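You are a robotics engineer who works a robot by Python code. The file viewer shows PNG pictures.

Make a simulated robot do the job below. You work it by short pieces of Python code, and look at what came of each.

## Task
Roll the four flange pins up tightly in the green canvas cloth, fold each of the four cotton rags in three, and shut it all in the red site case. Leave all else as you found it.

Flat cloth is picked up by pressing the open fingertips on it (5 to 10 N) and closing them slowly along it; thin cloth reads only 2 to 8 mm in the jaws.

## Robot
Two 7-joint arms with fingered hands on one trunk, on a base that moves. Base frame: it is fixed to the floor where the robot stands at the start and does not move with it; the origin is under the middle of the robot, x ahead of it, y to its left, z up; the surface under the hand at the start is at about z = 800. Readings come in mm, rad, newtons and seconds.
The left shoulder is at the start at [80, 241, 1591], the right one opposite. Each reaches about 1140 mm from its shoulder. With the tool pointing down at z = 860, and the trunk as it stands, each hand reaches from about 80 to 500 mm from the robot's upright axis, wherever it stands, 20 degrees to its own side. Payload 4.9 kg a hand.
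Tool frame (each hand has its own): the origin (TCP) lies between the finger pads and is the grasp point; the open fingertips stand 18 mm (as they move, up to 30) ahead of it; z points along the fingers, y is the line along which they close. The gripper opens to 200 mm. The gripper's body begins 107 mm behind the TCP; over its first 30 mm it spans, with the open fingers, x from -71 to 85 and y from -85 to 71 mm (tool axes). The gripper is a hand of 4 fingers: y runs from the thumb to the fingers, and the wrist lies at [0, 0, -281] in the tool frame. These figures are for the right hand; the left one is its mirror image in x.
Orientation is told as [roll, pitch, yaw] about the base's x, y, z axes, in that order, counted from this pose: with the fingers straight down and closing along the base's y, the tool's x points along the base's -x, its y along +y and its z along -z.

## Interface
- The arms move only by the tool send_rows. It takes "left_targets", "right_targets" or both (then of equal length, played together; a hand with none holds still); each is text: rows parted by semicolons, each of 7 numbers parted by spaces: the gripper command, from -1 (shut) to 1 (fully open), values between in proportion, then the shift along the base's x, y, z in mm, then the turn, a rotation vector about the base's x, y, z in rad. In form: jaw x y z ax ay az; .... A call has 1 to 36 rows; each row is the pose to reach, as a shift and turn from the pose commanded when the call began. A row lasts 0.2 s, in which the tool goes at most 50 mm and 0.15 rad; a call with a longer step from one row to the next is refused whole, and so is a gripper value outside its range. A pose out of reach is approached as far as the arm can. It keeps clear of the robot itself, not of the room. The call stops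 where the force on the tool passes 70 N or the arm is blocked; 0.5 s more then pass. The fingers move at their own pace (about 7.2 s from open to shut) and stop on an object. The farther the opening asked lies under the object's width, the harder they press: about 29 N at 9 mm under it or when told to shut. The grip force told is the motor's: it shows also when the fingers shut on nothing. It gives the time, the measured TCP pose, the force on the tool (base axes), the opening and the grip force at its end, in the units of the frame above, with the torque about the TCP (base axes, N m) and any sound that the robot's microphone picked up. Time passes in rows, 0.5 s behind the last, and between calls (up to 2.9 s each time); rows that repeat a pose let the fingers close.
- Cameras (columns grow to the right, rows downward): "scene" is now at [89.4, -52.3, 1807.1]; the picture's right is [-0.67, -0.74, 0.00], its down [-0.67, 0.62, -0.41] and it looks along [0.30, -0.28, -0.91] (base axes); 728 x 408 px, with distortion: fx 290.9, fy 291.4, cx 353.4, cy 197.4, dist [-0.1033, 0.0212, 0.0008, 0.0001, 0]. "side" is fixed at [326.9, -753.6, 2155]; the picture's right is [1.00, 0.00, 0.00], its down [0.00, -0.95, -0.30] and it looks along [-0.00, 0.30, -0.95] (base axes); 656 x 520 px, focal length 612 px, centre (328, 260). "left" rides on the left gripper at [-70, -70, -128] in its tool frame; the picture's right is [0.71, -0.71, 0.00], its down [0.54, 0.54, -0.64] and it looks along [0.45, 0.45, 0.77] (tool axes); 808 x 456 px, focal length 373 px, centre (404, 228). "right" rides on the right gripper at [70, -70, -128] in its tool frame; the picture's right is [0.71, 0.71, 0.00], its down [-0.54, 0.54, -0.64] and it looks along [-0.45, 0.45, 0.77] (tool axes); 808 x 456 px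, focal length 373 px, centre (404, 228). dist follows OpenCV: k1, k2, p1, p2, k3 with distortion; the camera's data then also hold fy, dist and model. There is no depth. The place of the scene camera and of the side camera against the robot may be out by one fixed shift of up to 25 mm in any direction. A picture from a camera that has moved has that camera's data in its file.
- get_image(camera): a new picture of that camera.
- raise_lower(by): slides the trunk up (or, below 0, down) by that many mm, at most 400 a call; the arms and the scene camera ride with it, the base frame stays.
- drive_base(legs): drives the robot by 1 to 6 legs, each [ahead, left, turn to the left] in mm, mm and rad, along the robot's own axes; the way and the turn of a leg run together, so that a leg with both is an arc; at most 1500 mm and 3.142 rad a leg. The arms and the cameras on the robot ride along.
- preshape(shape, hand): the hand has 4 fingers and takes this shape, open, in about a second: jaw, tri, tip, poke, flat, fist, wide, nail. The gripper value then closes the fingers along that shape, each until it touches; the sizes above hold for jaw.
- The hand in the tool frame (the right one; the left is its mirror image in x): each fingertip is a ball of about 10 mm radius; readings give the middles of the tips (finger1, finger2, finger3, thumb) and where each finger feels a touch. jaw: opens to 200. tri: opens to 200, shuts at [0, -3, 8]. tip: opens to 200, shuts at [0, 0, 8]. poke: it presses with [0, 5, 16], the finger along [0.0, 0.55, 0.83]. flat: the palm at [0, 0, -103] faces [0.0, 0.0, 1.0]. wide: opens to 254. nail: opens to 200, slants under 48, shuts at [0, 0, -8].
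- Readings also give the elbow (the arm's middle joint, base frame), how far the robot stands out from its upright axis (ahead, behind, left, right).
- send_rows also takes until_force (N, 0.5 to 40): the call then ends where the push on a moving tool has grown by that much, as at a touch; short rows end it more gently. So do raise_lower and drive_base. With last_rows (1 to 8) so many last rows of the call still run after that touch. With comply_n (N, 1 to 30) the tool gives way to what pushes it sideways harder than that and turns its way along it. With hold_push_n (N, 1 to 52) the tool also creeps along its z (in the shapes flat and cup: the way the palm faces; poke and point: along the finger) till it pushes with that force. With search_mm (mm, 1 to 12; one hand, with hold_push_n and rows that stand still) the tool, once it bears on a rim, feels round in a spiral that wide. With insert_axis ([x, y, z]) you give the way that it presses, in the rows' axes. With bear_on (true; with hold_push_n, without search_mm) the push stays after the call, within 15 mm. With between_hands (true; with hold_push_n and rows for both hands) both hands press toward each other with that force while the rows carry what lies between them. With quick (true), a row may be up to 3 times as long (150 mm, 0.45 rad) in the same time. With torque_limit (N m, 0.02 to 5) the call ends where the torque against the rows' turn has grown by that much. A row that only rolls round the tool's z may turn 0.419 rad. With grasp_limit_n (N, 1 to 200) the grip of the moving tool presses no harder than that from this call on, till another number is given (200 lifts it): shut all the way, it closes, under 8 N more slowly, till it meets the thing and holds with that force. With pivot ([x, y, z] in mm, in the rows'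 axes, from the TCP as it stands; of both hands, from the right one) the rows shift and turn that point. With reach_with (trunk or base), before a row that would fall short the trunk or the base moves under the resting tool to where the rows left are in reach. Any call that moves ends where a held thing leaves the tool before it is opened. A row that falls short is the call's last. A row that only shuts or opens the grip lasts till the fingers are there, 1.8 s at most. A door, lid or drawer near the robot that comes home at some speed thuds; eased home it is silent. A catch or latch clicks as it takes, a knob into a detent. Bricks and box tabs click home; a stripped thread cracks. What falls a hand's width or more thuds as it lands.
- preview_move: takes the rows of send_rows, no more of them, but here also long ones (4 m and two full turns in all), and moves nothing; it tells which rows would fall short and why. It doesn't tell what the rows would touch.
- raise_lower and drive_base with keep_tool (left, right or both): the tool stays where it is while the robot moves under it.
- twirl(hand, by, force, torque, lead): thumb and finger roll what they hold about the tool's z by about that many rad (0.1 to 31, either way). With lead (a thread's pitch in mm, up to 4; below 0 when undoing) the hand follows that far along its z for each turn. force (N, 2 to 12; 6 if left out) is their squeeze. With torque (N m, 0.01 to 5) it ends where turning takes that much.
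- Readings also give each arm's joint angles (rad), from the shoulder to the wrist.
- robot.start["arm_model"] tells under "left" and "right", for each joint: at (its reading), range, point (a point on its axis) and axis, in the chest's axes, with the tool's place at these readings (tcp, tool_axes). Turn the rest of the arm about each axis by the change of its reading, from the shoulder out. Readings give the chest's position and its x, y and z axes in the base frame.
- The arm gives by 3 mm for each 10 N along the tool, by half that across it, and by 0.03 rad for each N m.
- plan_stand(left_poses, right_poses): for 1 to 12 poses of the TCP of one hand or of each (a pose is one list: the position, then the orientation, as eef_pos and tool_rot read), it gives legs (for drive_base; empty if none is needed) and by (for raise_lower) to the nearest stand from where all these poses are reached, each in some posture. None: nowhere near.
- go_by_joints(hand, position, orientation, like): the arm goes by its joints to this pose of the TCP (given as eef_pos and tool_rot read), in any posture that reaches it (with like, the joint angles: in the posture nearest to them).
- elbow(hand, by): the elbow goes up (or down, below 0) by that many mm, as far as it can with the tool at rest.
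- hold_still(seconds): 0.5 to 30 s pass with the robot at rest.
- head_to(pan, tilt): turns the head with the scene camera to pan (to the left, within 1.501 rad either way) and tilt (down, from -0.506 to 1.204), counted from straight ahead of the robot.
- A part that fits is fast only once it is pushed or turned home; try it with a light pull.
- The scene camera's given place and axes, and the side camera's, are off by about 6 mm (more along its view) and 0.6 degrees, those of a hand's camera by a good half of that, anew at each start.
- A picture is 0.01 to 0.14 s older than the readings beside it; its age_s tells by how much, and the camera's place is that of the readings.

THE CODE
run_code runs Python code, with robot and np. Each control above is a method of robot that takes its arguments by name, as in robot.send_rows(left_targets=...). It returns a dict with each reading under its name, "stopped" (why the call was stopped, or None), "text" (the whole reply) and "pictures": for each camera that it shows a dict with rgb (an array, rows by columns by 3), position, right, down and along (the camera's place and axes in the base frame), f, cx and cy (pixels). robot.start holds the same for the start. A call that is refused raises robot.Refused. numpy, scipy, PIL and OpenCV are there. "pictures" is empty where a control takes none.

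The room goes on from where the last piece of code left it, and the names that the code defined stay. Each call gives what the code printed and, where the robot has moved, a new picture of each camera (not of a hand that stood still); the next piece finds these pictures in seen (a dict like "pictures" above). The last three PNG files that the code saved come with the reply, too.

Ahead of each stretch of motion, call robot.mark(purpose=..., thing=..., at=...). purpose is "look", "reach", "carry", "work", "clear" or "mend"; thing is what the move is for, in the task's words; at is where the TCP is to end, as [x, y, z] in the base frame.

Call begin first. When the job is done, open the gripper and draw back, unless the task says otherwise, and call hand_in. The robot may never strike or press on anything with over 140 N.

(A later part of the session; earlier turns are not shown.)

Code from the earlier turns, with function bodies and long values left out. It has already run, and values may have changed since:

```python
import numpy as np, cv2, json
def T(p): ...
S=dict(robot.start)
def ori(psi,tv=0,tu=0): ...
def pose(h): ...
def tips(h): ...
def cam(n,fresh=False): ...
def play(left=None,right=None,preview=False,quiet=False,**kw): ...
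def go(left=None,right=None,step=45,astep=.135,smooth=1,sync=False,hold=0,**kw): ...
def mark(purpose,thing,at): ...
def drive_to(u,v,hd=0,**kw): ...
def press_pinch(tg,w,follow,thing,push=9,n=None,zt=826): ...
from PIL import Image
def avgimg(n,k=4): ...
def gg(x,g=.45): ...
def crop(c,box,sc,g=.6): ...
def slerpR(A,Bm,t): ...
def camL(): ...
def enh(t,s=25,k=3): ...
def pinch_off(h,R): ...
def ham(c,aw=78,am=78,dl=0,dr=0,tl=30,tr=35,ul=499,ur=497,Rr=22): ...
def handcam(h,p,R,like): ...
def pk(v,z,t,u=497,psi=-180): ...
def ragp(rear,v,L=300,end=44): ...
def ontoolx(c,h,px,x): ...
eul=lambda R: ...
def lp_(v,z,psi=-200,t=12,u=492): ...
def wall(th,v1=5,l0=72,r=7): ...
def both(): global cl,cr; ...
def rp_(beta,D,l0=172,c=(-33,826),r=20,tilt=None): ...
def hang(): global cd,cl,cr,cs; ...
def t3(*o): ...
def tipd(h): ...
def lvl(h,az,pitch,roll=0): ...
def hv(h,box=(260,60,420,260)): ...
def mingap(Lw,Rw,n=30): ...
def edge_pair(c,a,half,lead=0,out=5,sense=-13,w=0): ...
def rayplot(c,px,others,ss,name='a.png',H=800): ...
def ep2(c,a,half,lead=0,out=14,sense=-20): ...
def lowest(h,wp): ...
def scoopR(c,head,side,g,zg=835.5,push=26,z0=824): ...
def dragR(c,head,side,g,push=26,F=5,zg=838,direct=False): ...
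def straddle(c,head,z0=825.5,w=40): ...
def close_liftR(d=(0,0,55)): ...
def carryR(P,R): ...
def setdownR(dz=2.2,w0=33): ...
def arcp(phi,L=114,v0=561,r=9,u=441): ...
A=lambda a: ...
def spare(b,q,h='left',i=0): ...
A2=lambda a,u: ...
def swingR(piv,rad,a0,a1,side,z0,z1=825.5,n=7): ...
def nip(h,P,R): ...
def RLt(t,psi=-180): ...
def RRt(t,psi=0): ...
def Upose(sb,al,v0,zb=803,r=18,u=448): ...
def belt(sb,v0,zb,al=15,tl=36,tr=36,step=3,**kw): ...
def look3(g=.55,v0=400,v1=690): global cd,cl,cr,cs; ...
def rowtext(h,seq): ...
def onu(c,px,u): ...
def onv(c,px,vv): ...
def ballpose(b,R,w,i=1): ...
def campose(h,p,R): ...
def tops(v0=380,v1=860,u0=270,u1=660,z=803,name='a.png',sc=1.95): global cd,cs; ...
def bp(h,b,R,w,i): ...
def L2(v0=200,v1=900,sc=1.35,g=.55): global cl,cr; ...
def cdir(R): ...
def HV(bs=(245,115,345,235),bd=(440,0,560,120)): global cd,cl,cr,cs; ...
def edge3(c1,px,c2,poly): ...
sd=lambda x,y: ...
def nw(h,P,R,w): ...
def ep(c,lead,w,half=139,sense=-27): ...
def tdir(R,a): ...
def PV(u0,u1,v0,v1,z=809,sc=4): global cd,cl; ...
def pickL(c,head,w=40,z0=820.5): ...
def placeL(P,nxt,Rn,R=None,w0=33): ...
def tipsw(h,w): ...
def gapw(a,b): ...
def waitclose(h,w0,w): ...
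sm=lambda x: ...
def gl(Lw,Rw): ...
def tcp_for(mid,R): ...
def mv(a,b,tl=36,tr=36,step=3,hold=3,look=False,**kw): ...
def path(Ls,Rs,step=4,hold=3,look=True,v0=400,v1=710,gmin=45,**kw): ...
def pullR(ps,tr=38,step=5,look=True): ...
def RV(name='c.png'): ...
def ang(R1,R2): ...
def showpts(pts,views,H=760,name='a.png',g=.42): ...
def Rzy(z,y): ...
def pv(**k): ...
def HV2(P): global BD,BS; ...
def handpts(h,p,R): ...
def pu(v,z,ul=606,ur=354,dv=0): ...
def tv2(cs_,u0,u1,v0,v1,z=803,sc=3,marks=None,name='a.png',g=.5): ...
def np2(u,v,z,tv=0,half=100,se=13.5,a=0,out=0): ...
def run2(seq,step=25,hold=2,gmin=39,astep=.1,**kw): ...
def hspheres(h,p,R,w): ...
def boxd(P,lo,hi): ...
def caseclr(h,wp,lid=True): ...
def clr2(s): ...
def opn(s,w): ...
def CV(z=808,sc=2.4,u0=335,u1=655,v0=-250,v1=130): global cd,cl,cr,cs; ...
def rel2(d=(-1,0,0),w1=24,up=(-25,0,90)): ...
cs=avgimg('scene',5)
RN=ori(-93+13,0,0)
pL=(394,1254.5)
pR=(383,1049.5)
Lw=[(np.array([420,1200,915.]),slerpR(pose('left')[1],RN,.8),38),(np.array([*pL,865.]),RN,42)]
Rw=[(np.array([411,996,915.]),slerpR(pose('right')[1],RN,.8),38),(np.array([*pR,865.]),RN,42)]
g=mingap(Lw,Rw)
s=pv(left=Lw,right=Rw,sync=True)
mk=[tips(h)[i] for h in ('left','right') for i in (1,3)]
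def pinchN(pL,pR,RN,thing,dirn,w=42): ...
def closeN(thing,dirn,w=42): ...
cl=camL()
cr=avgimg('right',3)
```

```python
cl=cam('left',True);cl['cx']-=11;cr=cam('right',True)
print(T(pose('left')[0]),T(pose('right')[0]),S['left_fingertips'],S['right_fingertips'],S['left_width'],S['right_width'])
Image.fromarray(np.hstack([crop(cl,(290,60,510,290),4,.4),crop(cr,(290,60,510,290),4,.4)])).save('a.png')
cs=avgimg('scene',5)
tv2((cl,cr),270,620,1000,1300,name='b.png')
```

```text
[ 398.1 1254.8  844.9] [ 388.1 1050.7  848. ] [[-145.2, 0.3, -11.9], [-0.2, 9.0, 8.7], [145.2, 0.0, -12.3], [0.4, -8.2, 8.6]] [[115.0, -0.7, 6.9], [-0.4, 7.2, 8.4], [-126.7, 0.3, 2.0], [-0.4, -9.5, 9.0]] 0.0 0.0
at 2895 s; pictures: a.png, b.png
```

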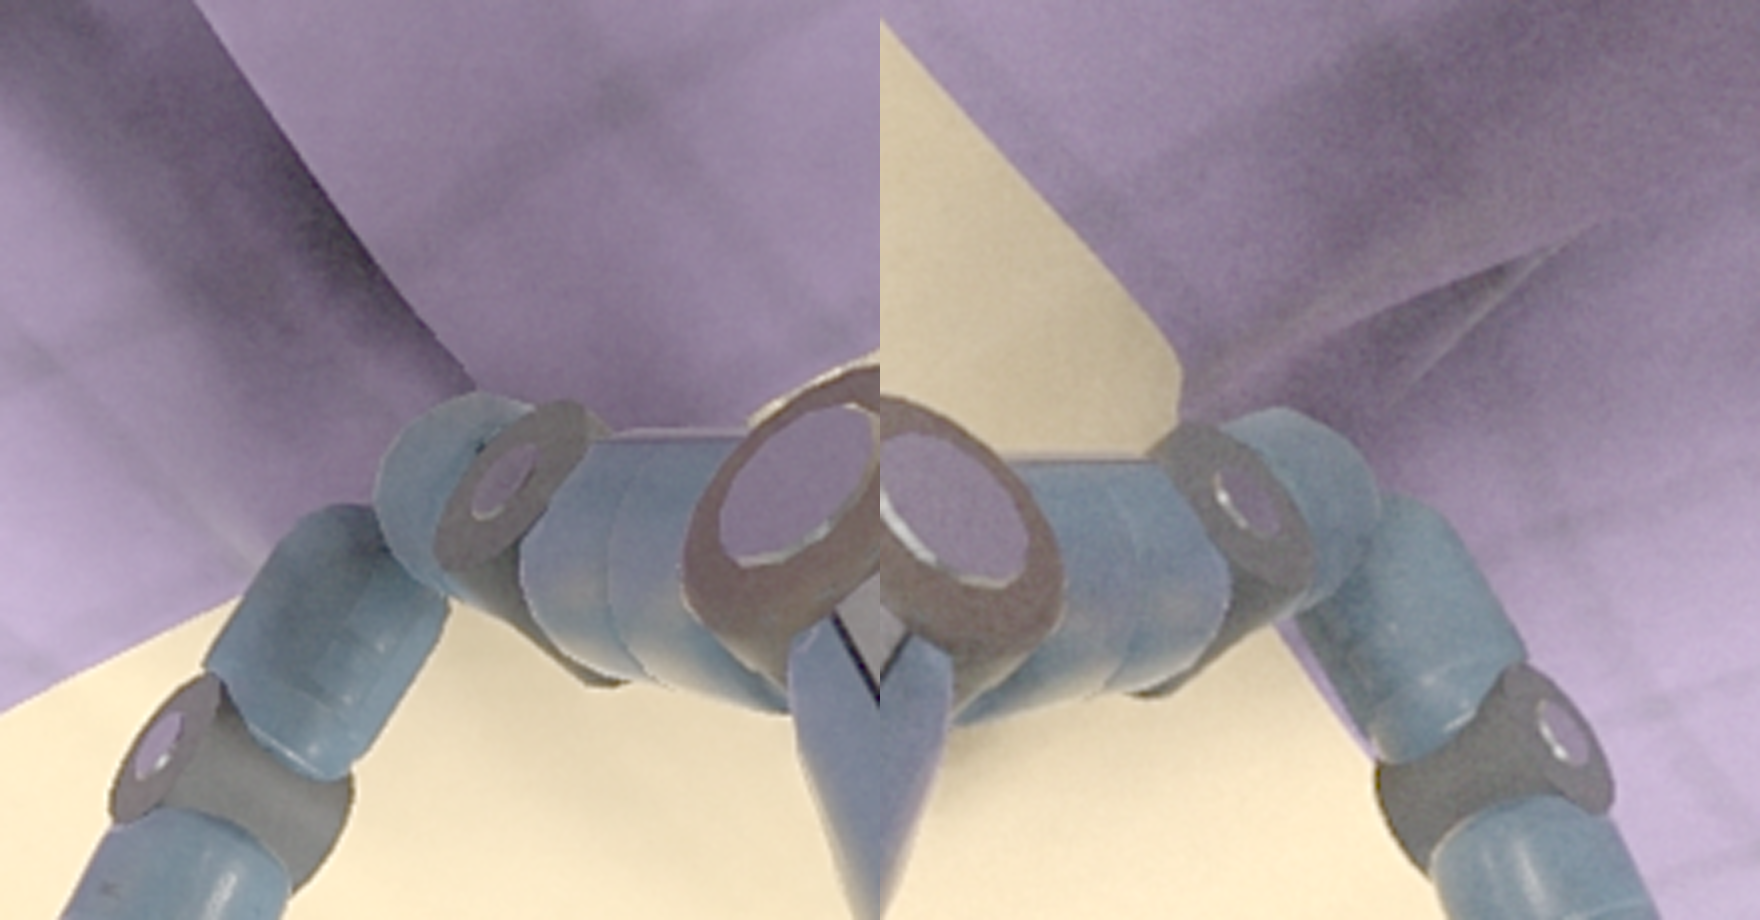

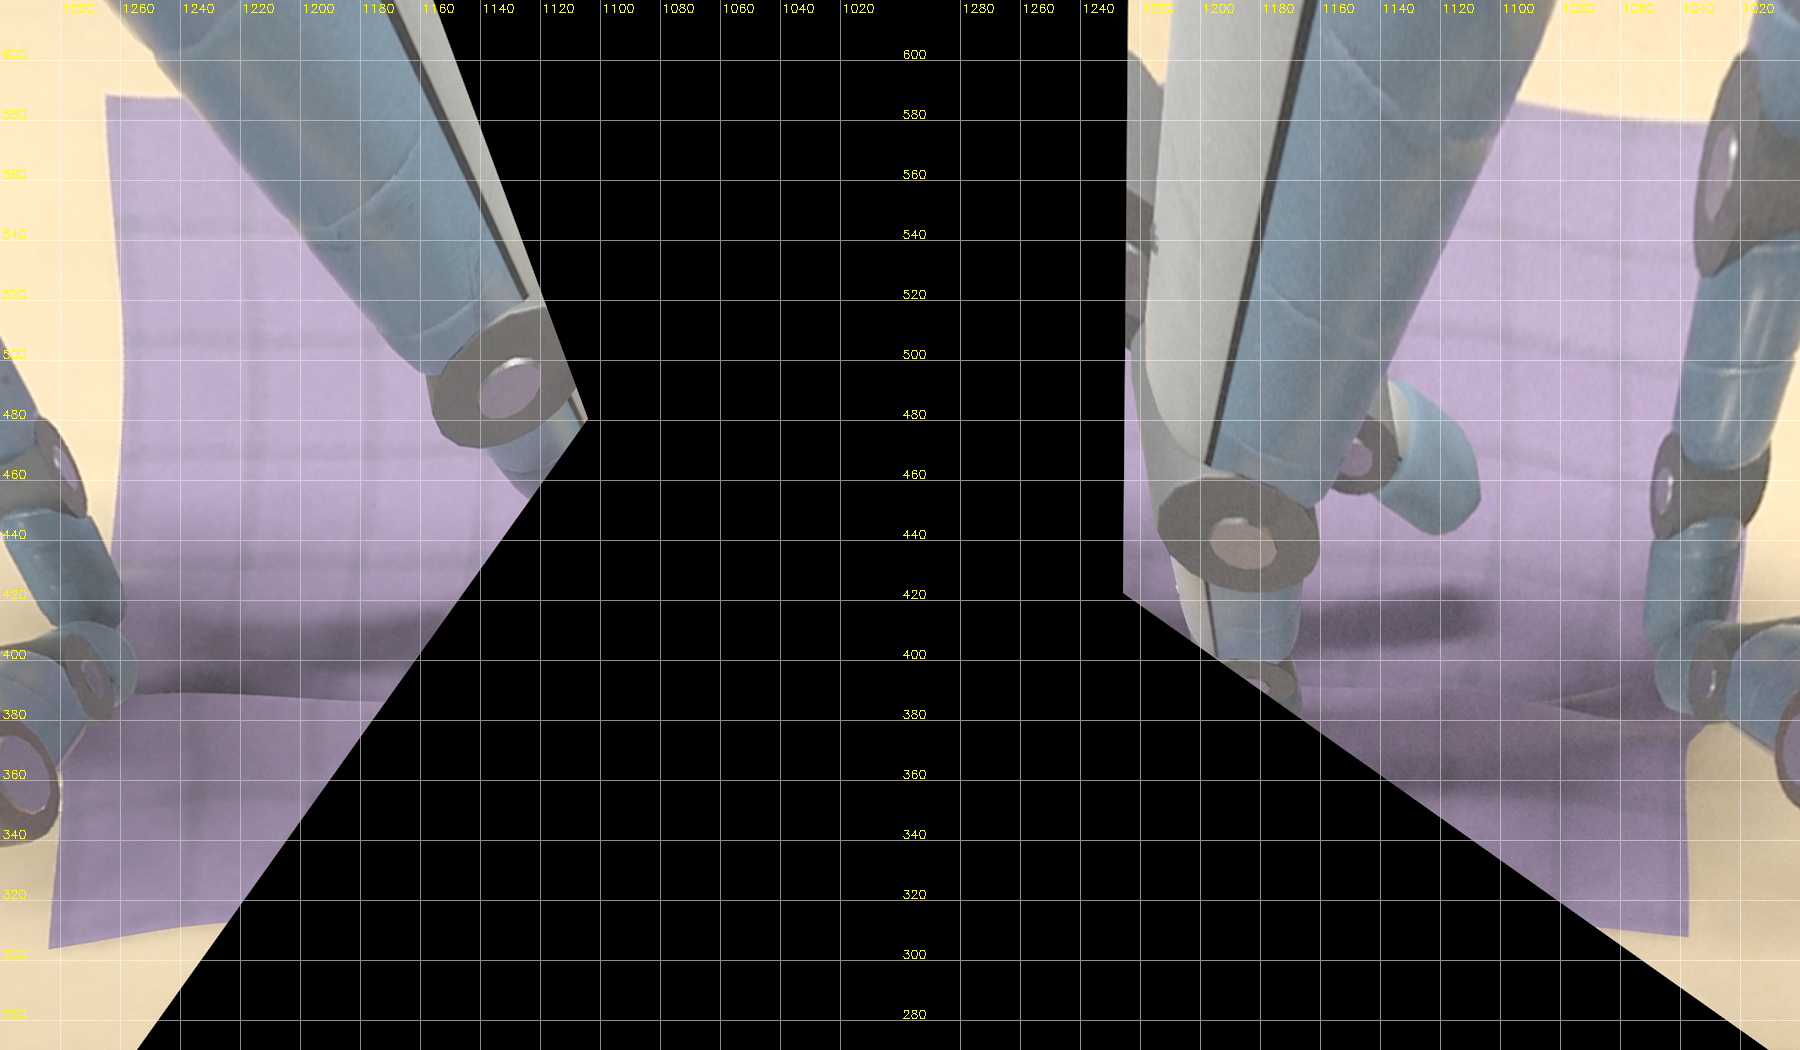

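```python
mark('mend','purple cotton rag',(392,1254,820))
Lw=[(np.array([394,1254.,856.]),RN,16),(np.array([392,1253.5,856.]),RN,40)];Rw=[(np.array([386,1051.,856.]),RN,16),(np.array([384,1051.,856.]),RN,40)]
r=go(left=Lw,right=Rw,sync=True,quiet=True,hold=2)
cl1,cr1=cl,cr
cl=camL();cr=avgimg('right',3)
mk=[tips(h)[i] for h in ('left','right') for i in (1,3)]
tv2((cl,cr),290,470,1000,1300,marks=mk)
Image.fromarray(np.hstack([crop(cl,(290,60,510,290),4,.4),crop(cr,(290,60,510,290),4,.4)])).save('b.png')
```

```text
at 2896 s; pictures: scene, right, left, side, a.png, b.png
```

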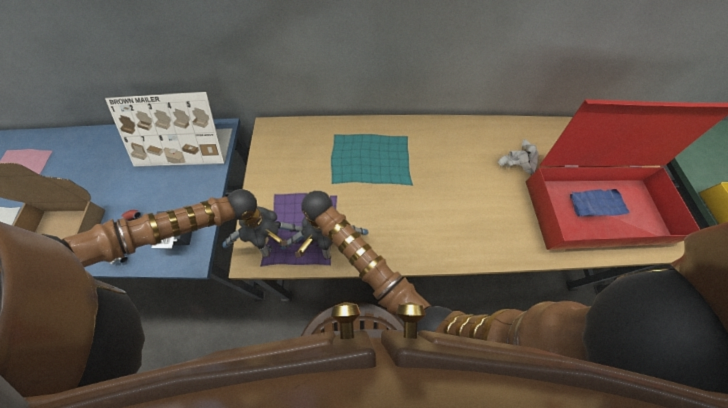

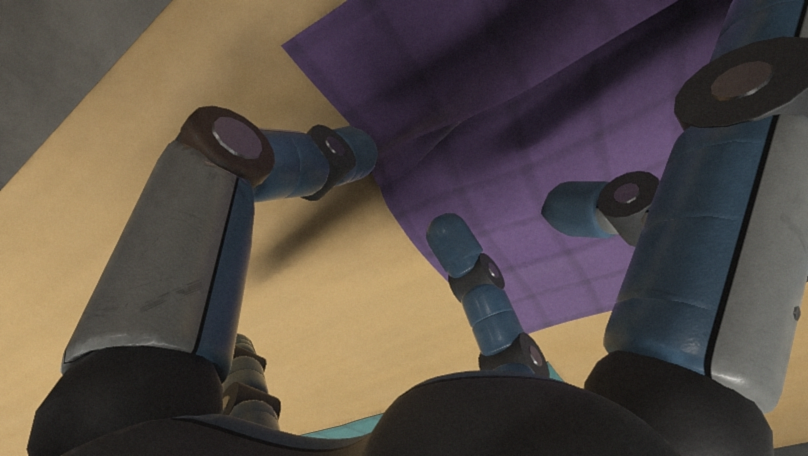

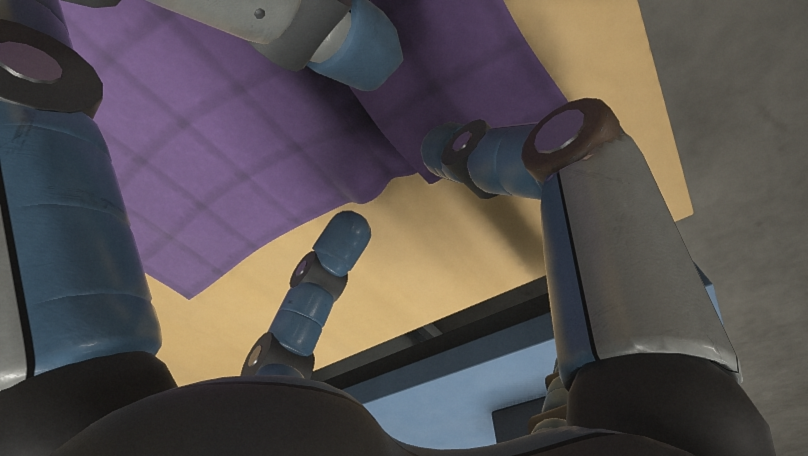

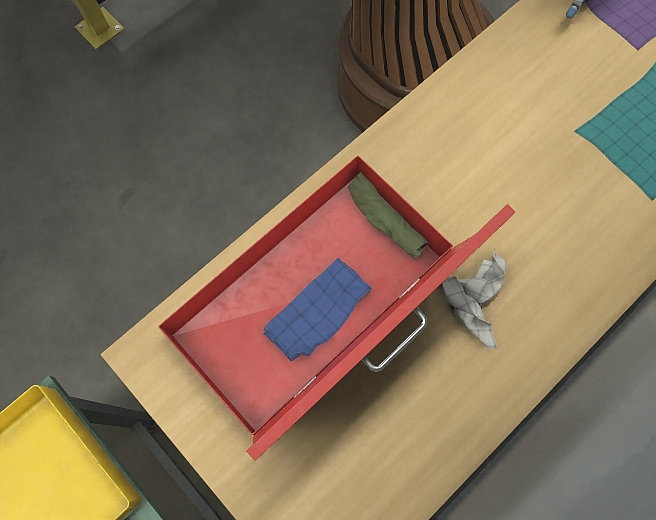

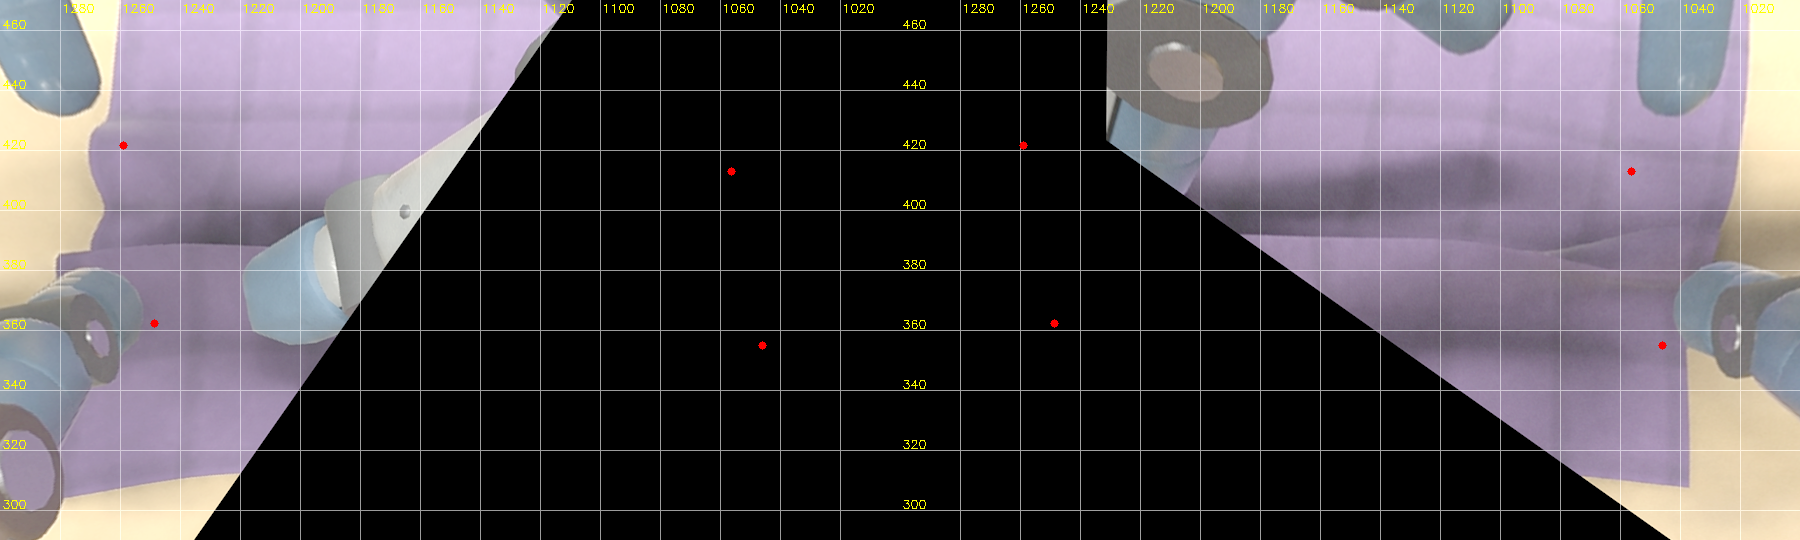

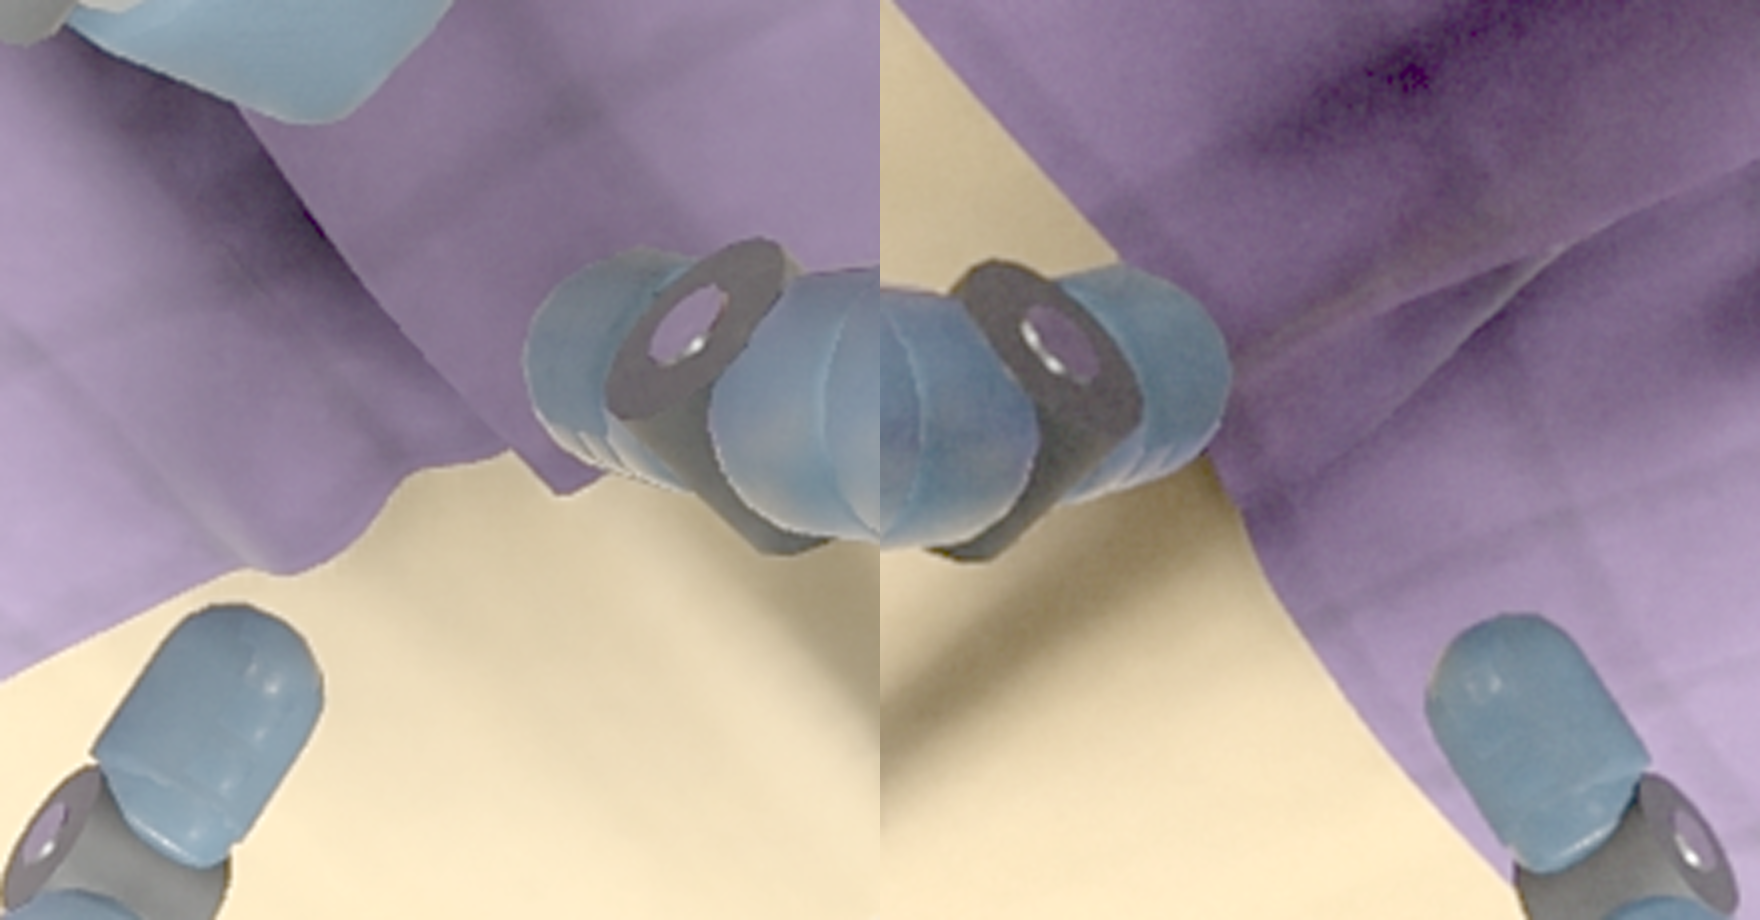

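```python
r=press_pinch({'left':((389,1248),RN,(0,0)),'right':((383,1053),RN,(0,0))},34,0,'purple cotton rag',push=11,zt=826)
print(tipd('left'),tipd('right'))
cl=camL();cr=avgimg('right',3)
Image.fromarray(np.hstack([crop(cl,(290,60,510,290),4,.4),crop(cr,(290,60,510,290),4,.4)])).save('b.png')
```

```text
{'left': (np.float64(816.4), np.float64(5.2)), 'right': (np.float64(818.9), np.float64(10.8))}
  > left_mean force: [-1.1, 2.25, 10.72]
  > left_touch: [-, -, [117.3, 0.0, 13.8], -]
  > right_mean force: [-0.33, 0.81, 11.11]
  > left joints allow a turn about the tool's z of: [4.363, -2.269]
  > right joints allow a turn about the tool's z of: [2.618, -3.491]
left T [ 388.8 1247.6  814.3] psi,tv,tu [-80.4  -0.1  -0.1] F [-2.1  0.7 10.4] w 27.5 g 6.8 q [1.28, 0.97, -2.38, 1.75, 0.71, -1.06, 1.15]
right T [ 383.9 1054.5  819.6] psi,tv,tu [-79.8  -0.1   0. ] F [-0.6  0.3 11. ] w 0.8 g 7.4 q [-1.48, 0.12, 0.77, 1.44, -0.08, -1.52, 0.52]
t 2903.4 stand [ -42.   945.5   -0.8 1601.1]
left [[-119.7, 0.2, 4.8], [0.4, 13.1, 3.5], [117.3, 0.0, 6.1], [-0.1, -14.4, 3.4]]
right [[115.7, -0.1, 5.6], [-0.1, 12.3, 8.5], [-125.6, -0.4, 1.9], [-0.2, -8.0, 8.2]]
27.5 20.3
at 2903 s; pictures: scene, right, left, side, b.png
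```

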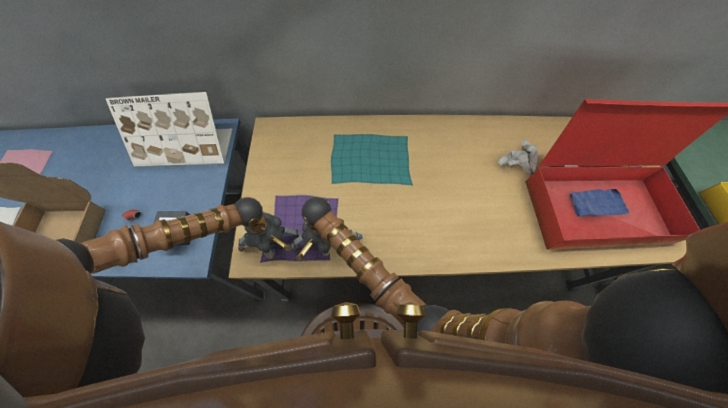

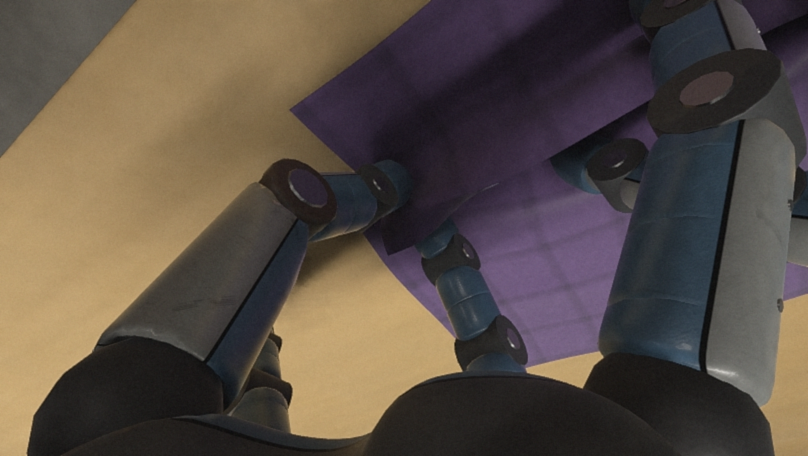

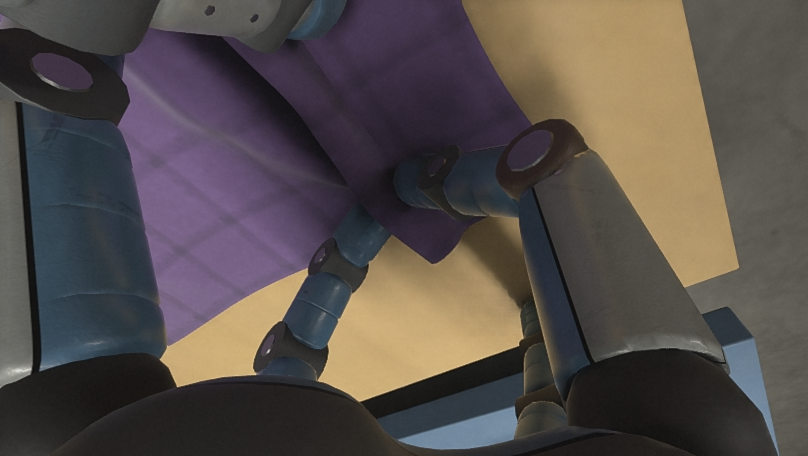

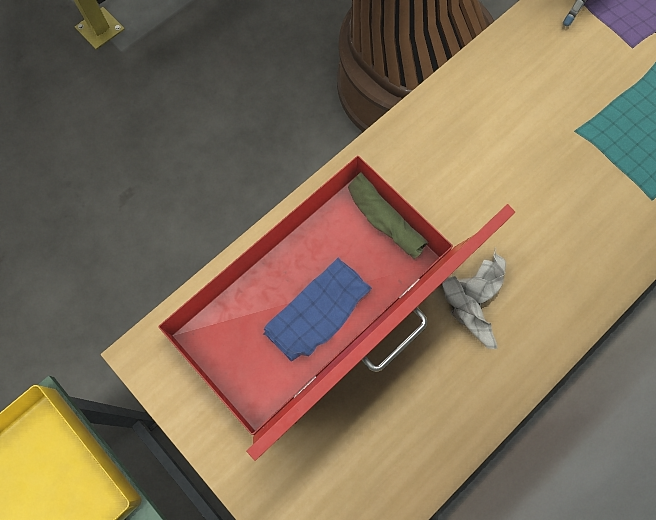

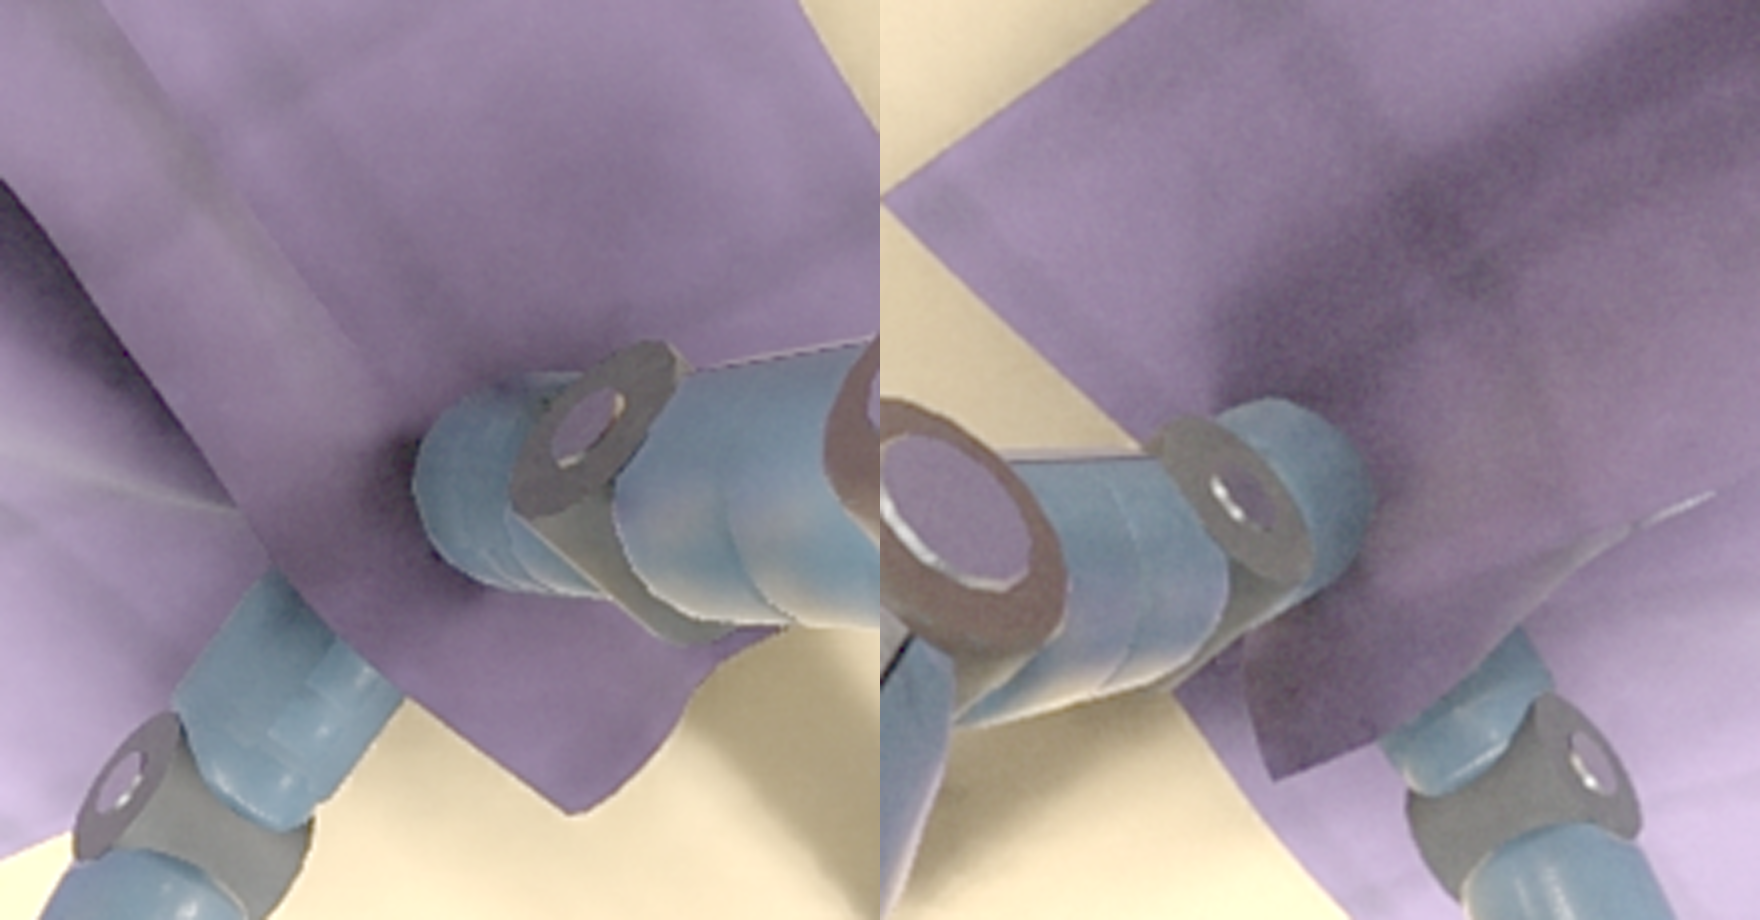

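```python
a={}
for h in ('left','right'):
    p,R=pose(h);p=T(p);a[h]=[(p+[d*.2,0,d],R,0) for d in (4,10,20,33,48,62)]
mark('carry','purple cotton rag',(500,900,1165))
play(**a,grasp_limit_n=20,quiet=True)
print(tipd('left'),tipd('right'))
assert min(tipd('left'),tipd('right'))>16.9
r=run2([np2(435,1145,950,a=-1,half=97.5),np2(470,1090,1060,-8,half=97.5),np2(500,985,1150,-15,half=97.5)],step=30)
cl=camL();cr=avgimg('right',3);cs=avgimg('scene',4)
Image.fromarray(np.hstack([gg(cl['rgb'],.45),gg(cr['rgb'],.45)])).save('b.png')
Image.fromarray(crop(cs,(260,80,440,240),5,.45)).save('a.png')
```

```text
20.3 20.9
gap (41, 194) FL [-0.6  0.9 -1.4] FR [ 0.1  1.2 -0.2] tipd 20.3 18.4 None
at 2910 s; pictures: scene, right, left, side, b.png, a.png
```

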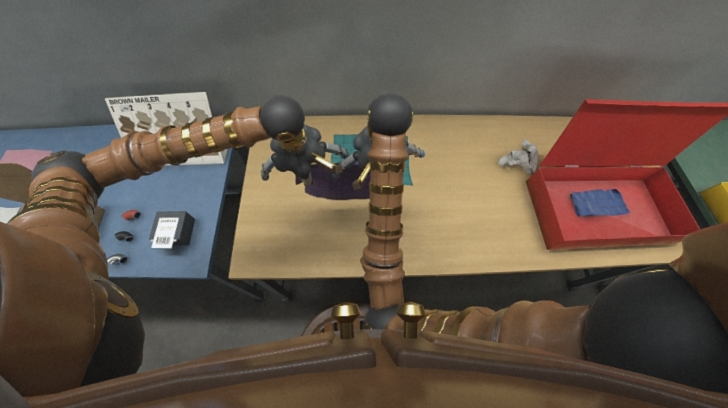

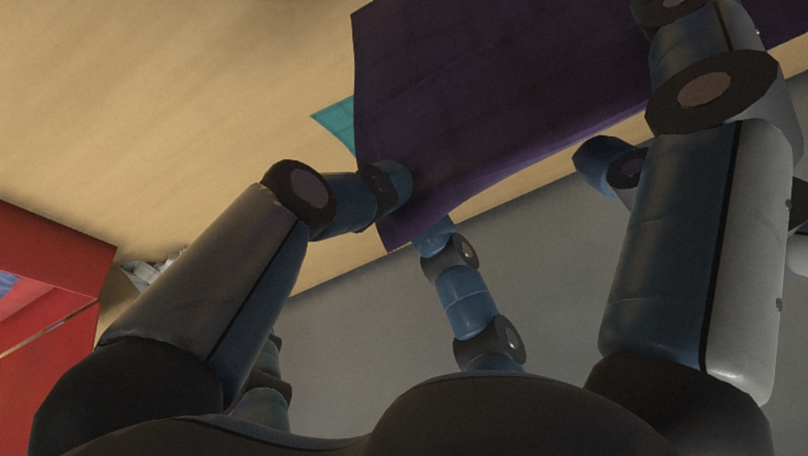

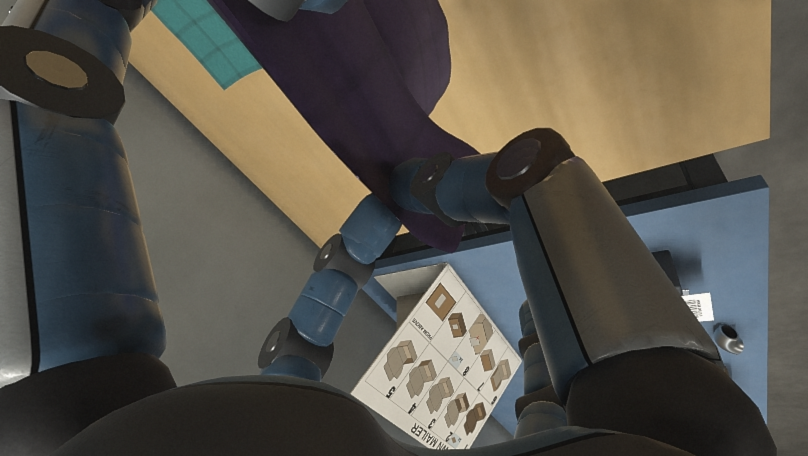

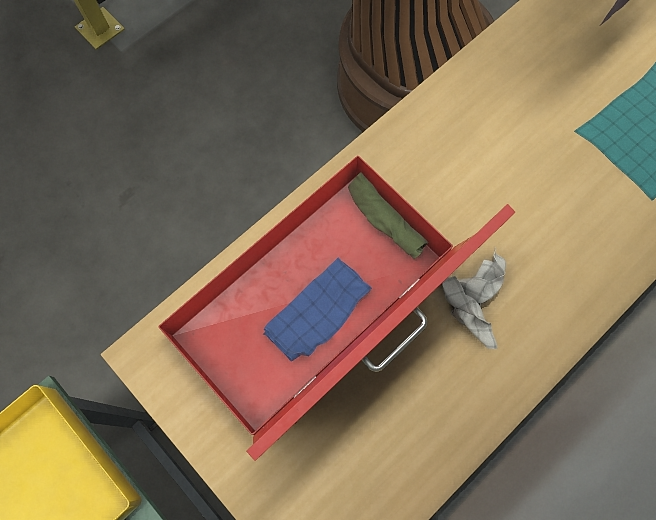

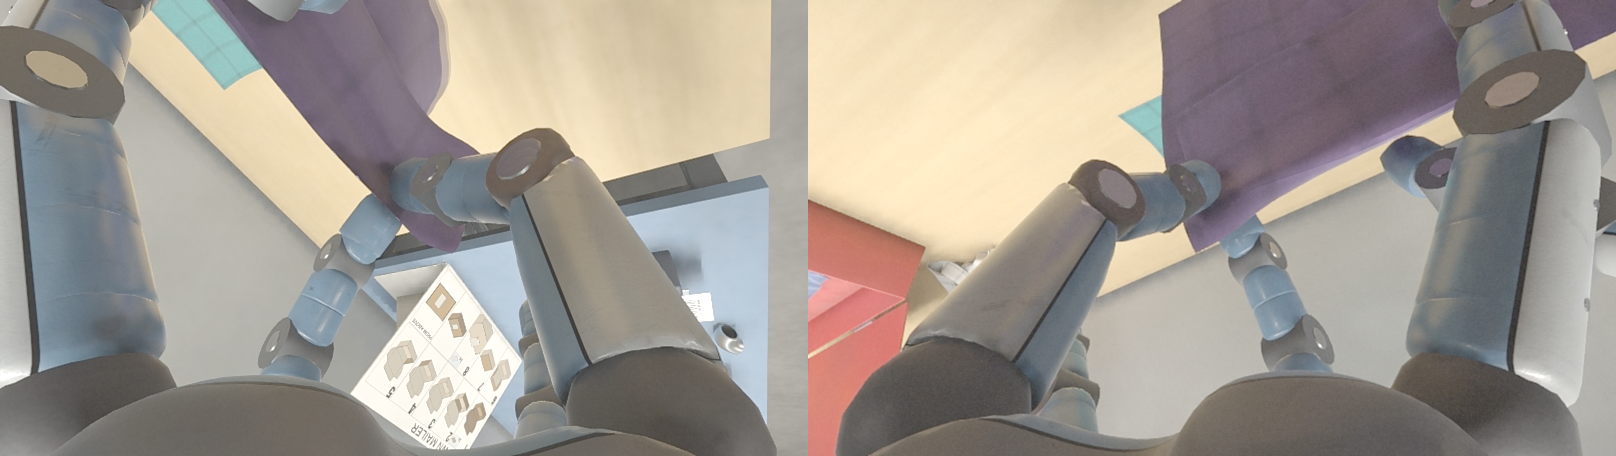

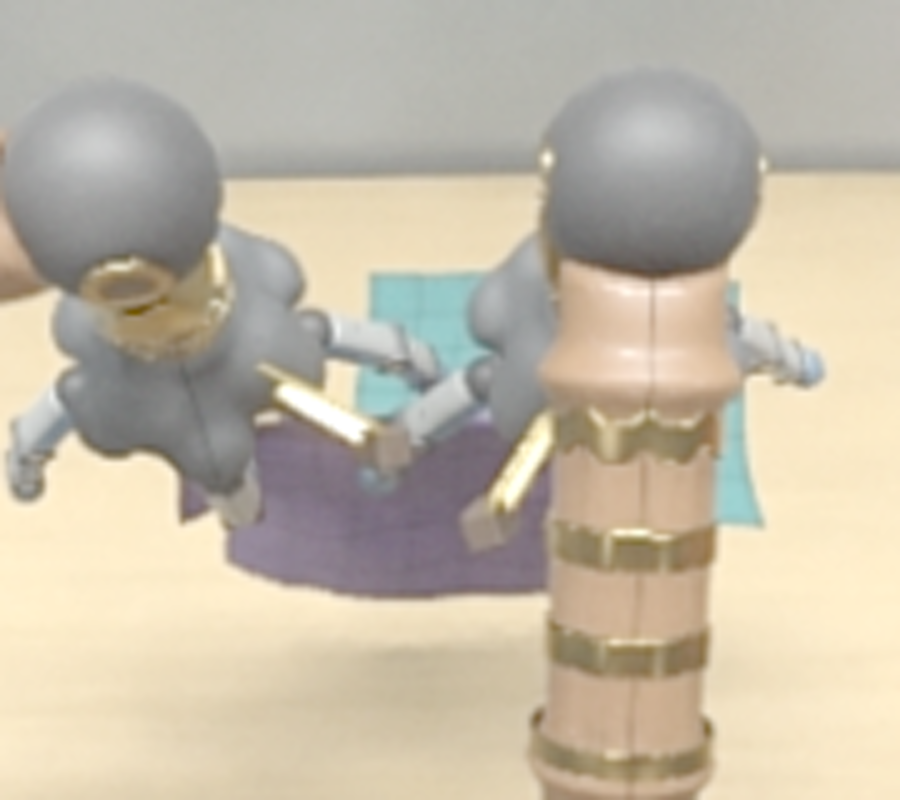

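```python
mark('carry','purple cotton rag',(500,-178,1155))
r=drive_to(-47,-118,0)
VC=-81;HF=100.5
seqA=[np2(490,VC,1050,-5,HF),np2(476,VC,1000,3,HF),np2(442,VC,960,16,HF),np2(412,VC,928,28,HF),np2(391,VC,907,35,HF)]
seqB=[np2(408,VC,888,31,HF),np2(427,VC,862,26,HF),np2(440,VC,839,22,HF)]
for s in seqA+seqB:print(clr2(s))
print(clr2(opn(seqB[-1],20)))
print(pv(left=[s[0] for s in seqA+seqB],right=[s[1] for s in seqA+seqB],sync=True))
```

```text
left T [ 477.1  -17.5 1152.1] psi,tv,tu [-77.7 -15.   -0.3] F [-1.5  0.6 -1.5] w 21.0 g 20.4 q [0.93, 1.13, -1.83, 2.28, 0.82, -1.62, 1.62]
right T [ 468.3 -213.7 1158.4] psi,tv,tu [-78.4 -15.1  -0.5] F [-0.3  1.9  0. ] w 0.0 g 19.8 q [-1.53, 0.38, 1.26, 2.22, -0.47, -2.01, -0.27]
t 2915.4 stand [ -72.  -136.8   -2.6 1600.7]
{'lid': 107, 'skirt': 117, 'right': 143}
{'right': 93, 'lid': 103, 'left': 109}
{'right': 55, 'front': 76, 'left': 86}
{'right': 37, 'front': 38, 'left': 74}
{'front': 12, 'right': 37, 'roll': 65}
{'front': 25, 'right': 37, 'roll': 45}
{'roll': 20, 'floor': 31, 'front': 32}
{'roll': 8, 'floor': 10, 'front': 33}
{'roll': 7, 'right': 9, 'floor': 11}
OK
at 2916 s; pictures: scene, right, left, side
```

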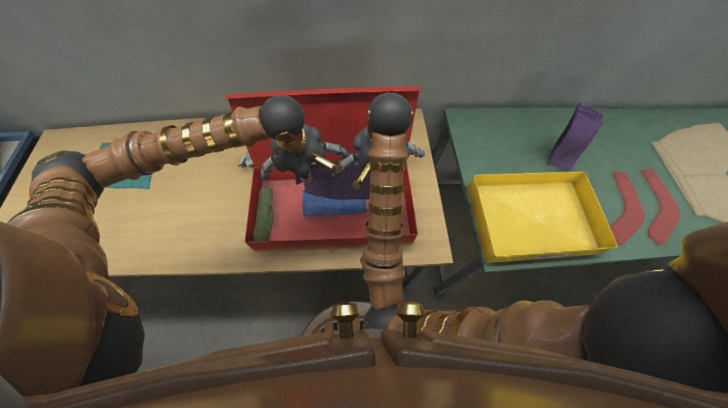

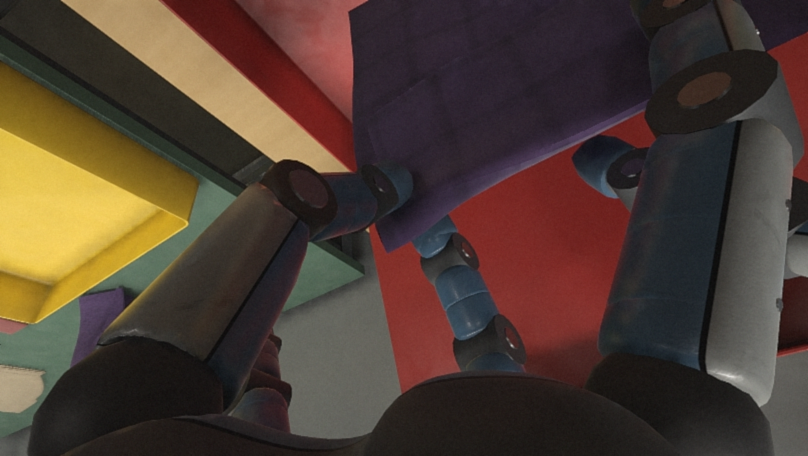

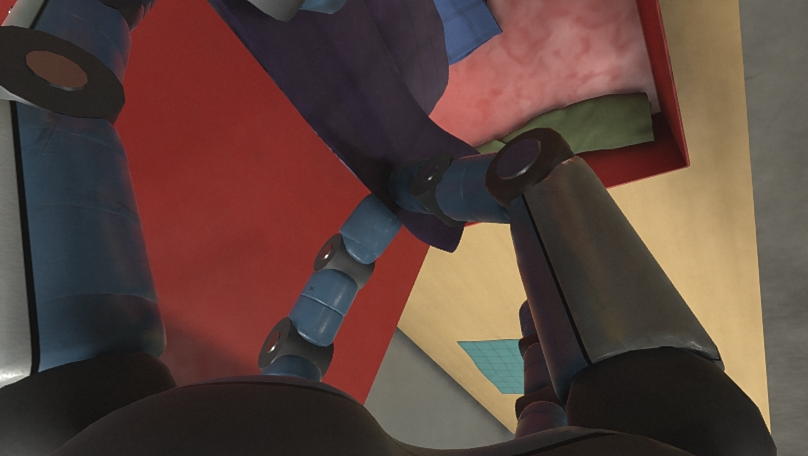

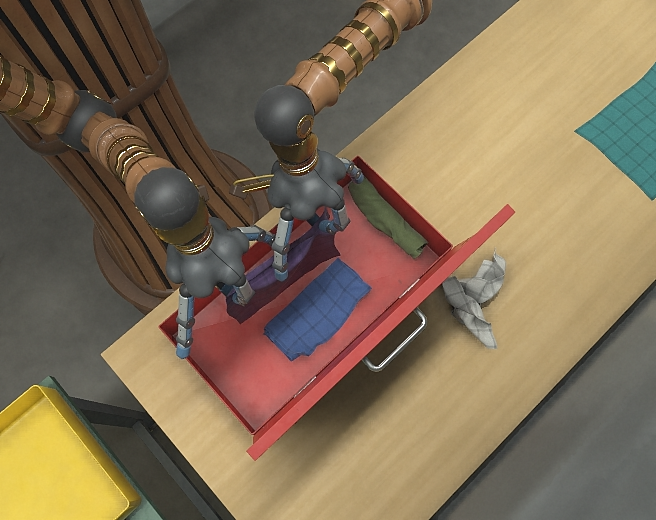

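```python
cr=avgimg('right',3);cd=avgimg('side',4);cl=camL();cs=avgimg('scene',4)
t3((cr,(351,13)),(cd,(240,323)))
showpts([*tips('left'),*tips('right')],[(cd,(165,150,375,370)),(cr,(300,0,560,270))],H=900,g=.5)
print([ (T(pose(h)[0])+pinch_off(h,pose(h)[1])).round() for h in ('left','right')])
```

```text
[ 466. -228.  950.] [0.2, 0.2]
[array([ 477.,  -17., 1150.]), array([ 472., -214., 1151.])]
at 2916 s; pictures: a.png
```

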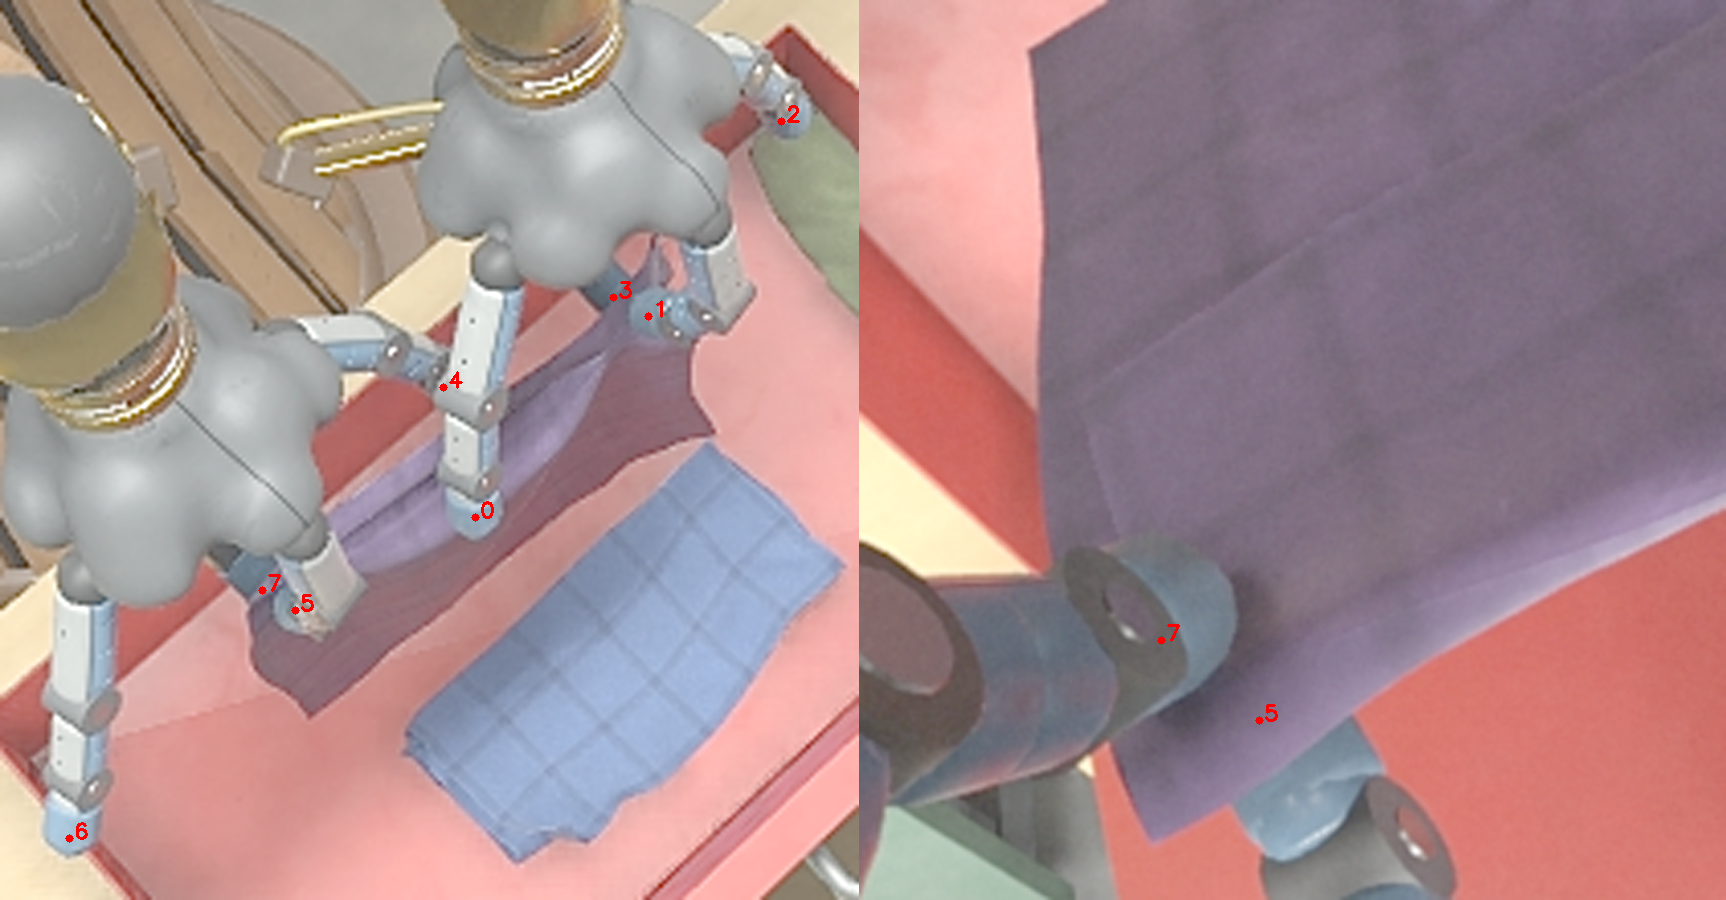

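```python
seqA=[np2(478,VC,1055,-5,HF),np2(467,VC,1010,3,HF),np2(436,VC,970,16,HF),np2(408,VC,938,28,HF),np2(387,VC,915,35,HF)]
print(clr2(seqA[-1]))
mark('work','purple cotton rag',(390,VC-100,920))
r=run2(seqA,step=18)
CV()
```

```text
{'front': 14, 'right': 37, 'left': 71}
gap (48, 196) FL [-0.3  0.3 -1.8] FR [-0.1  1.  -1.1] tipd 20.3 18.3 None
at 2921 s; pictures: scene, right, left, side, a.png, b.png
```

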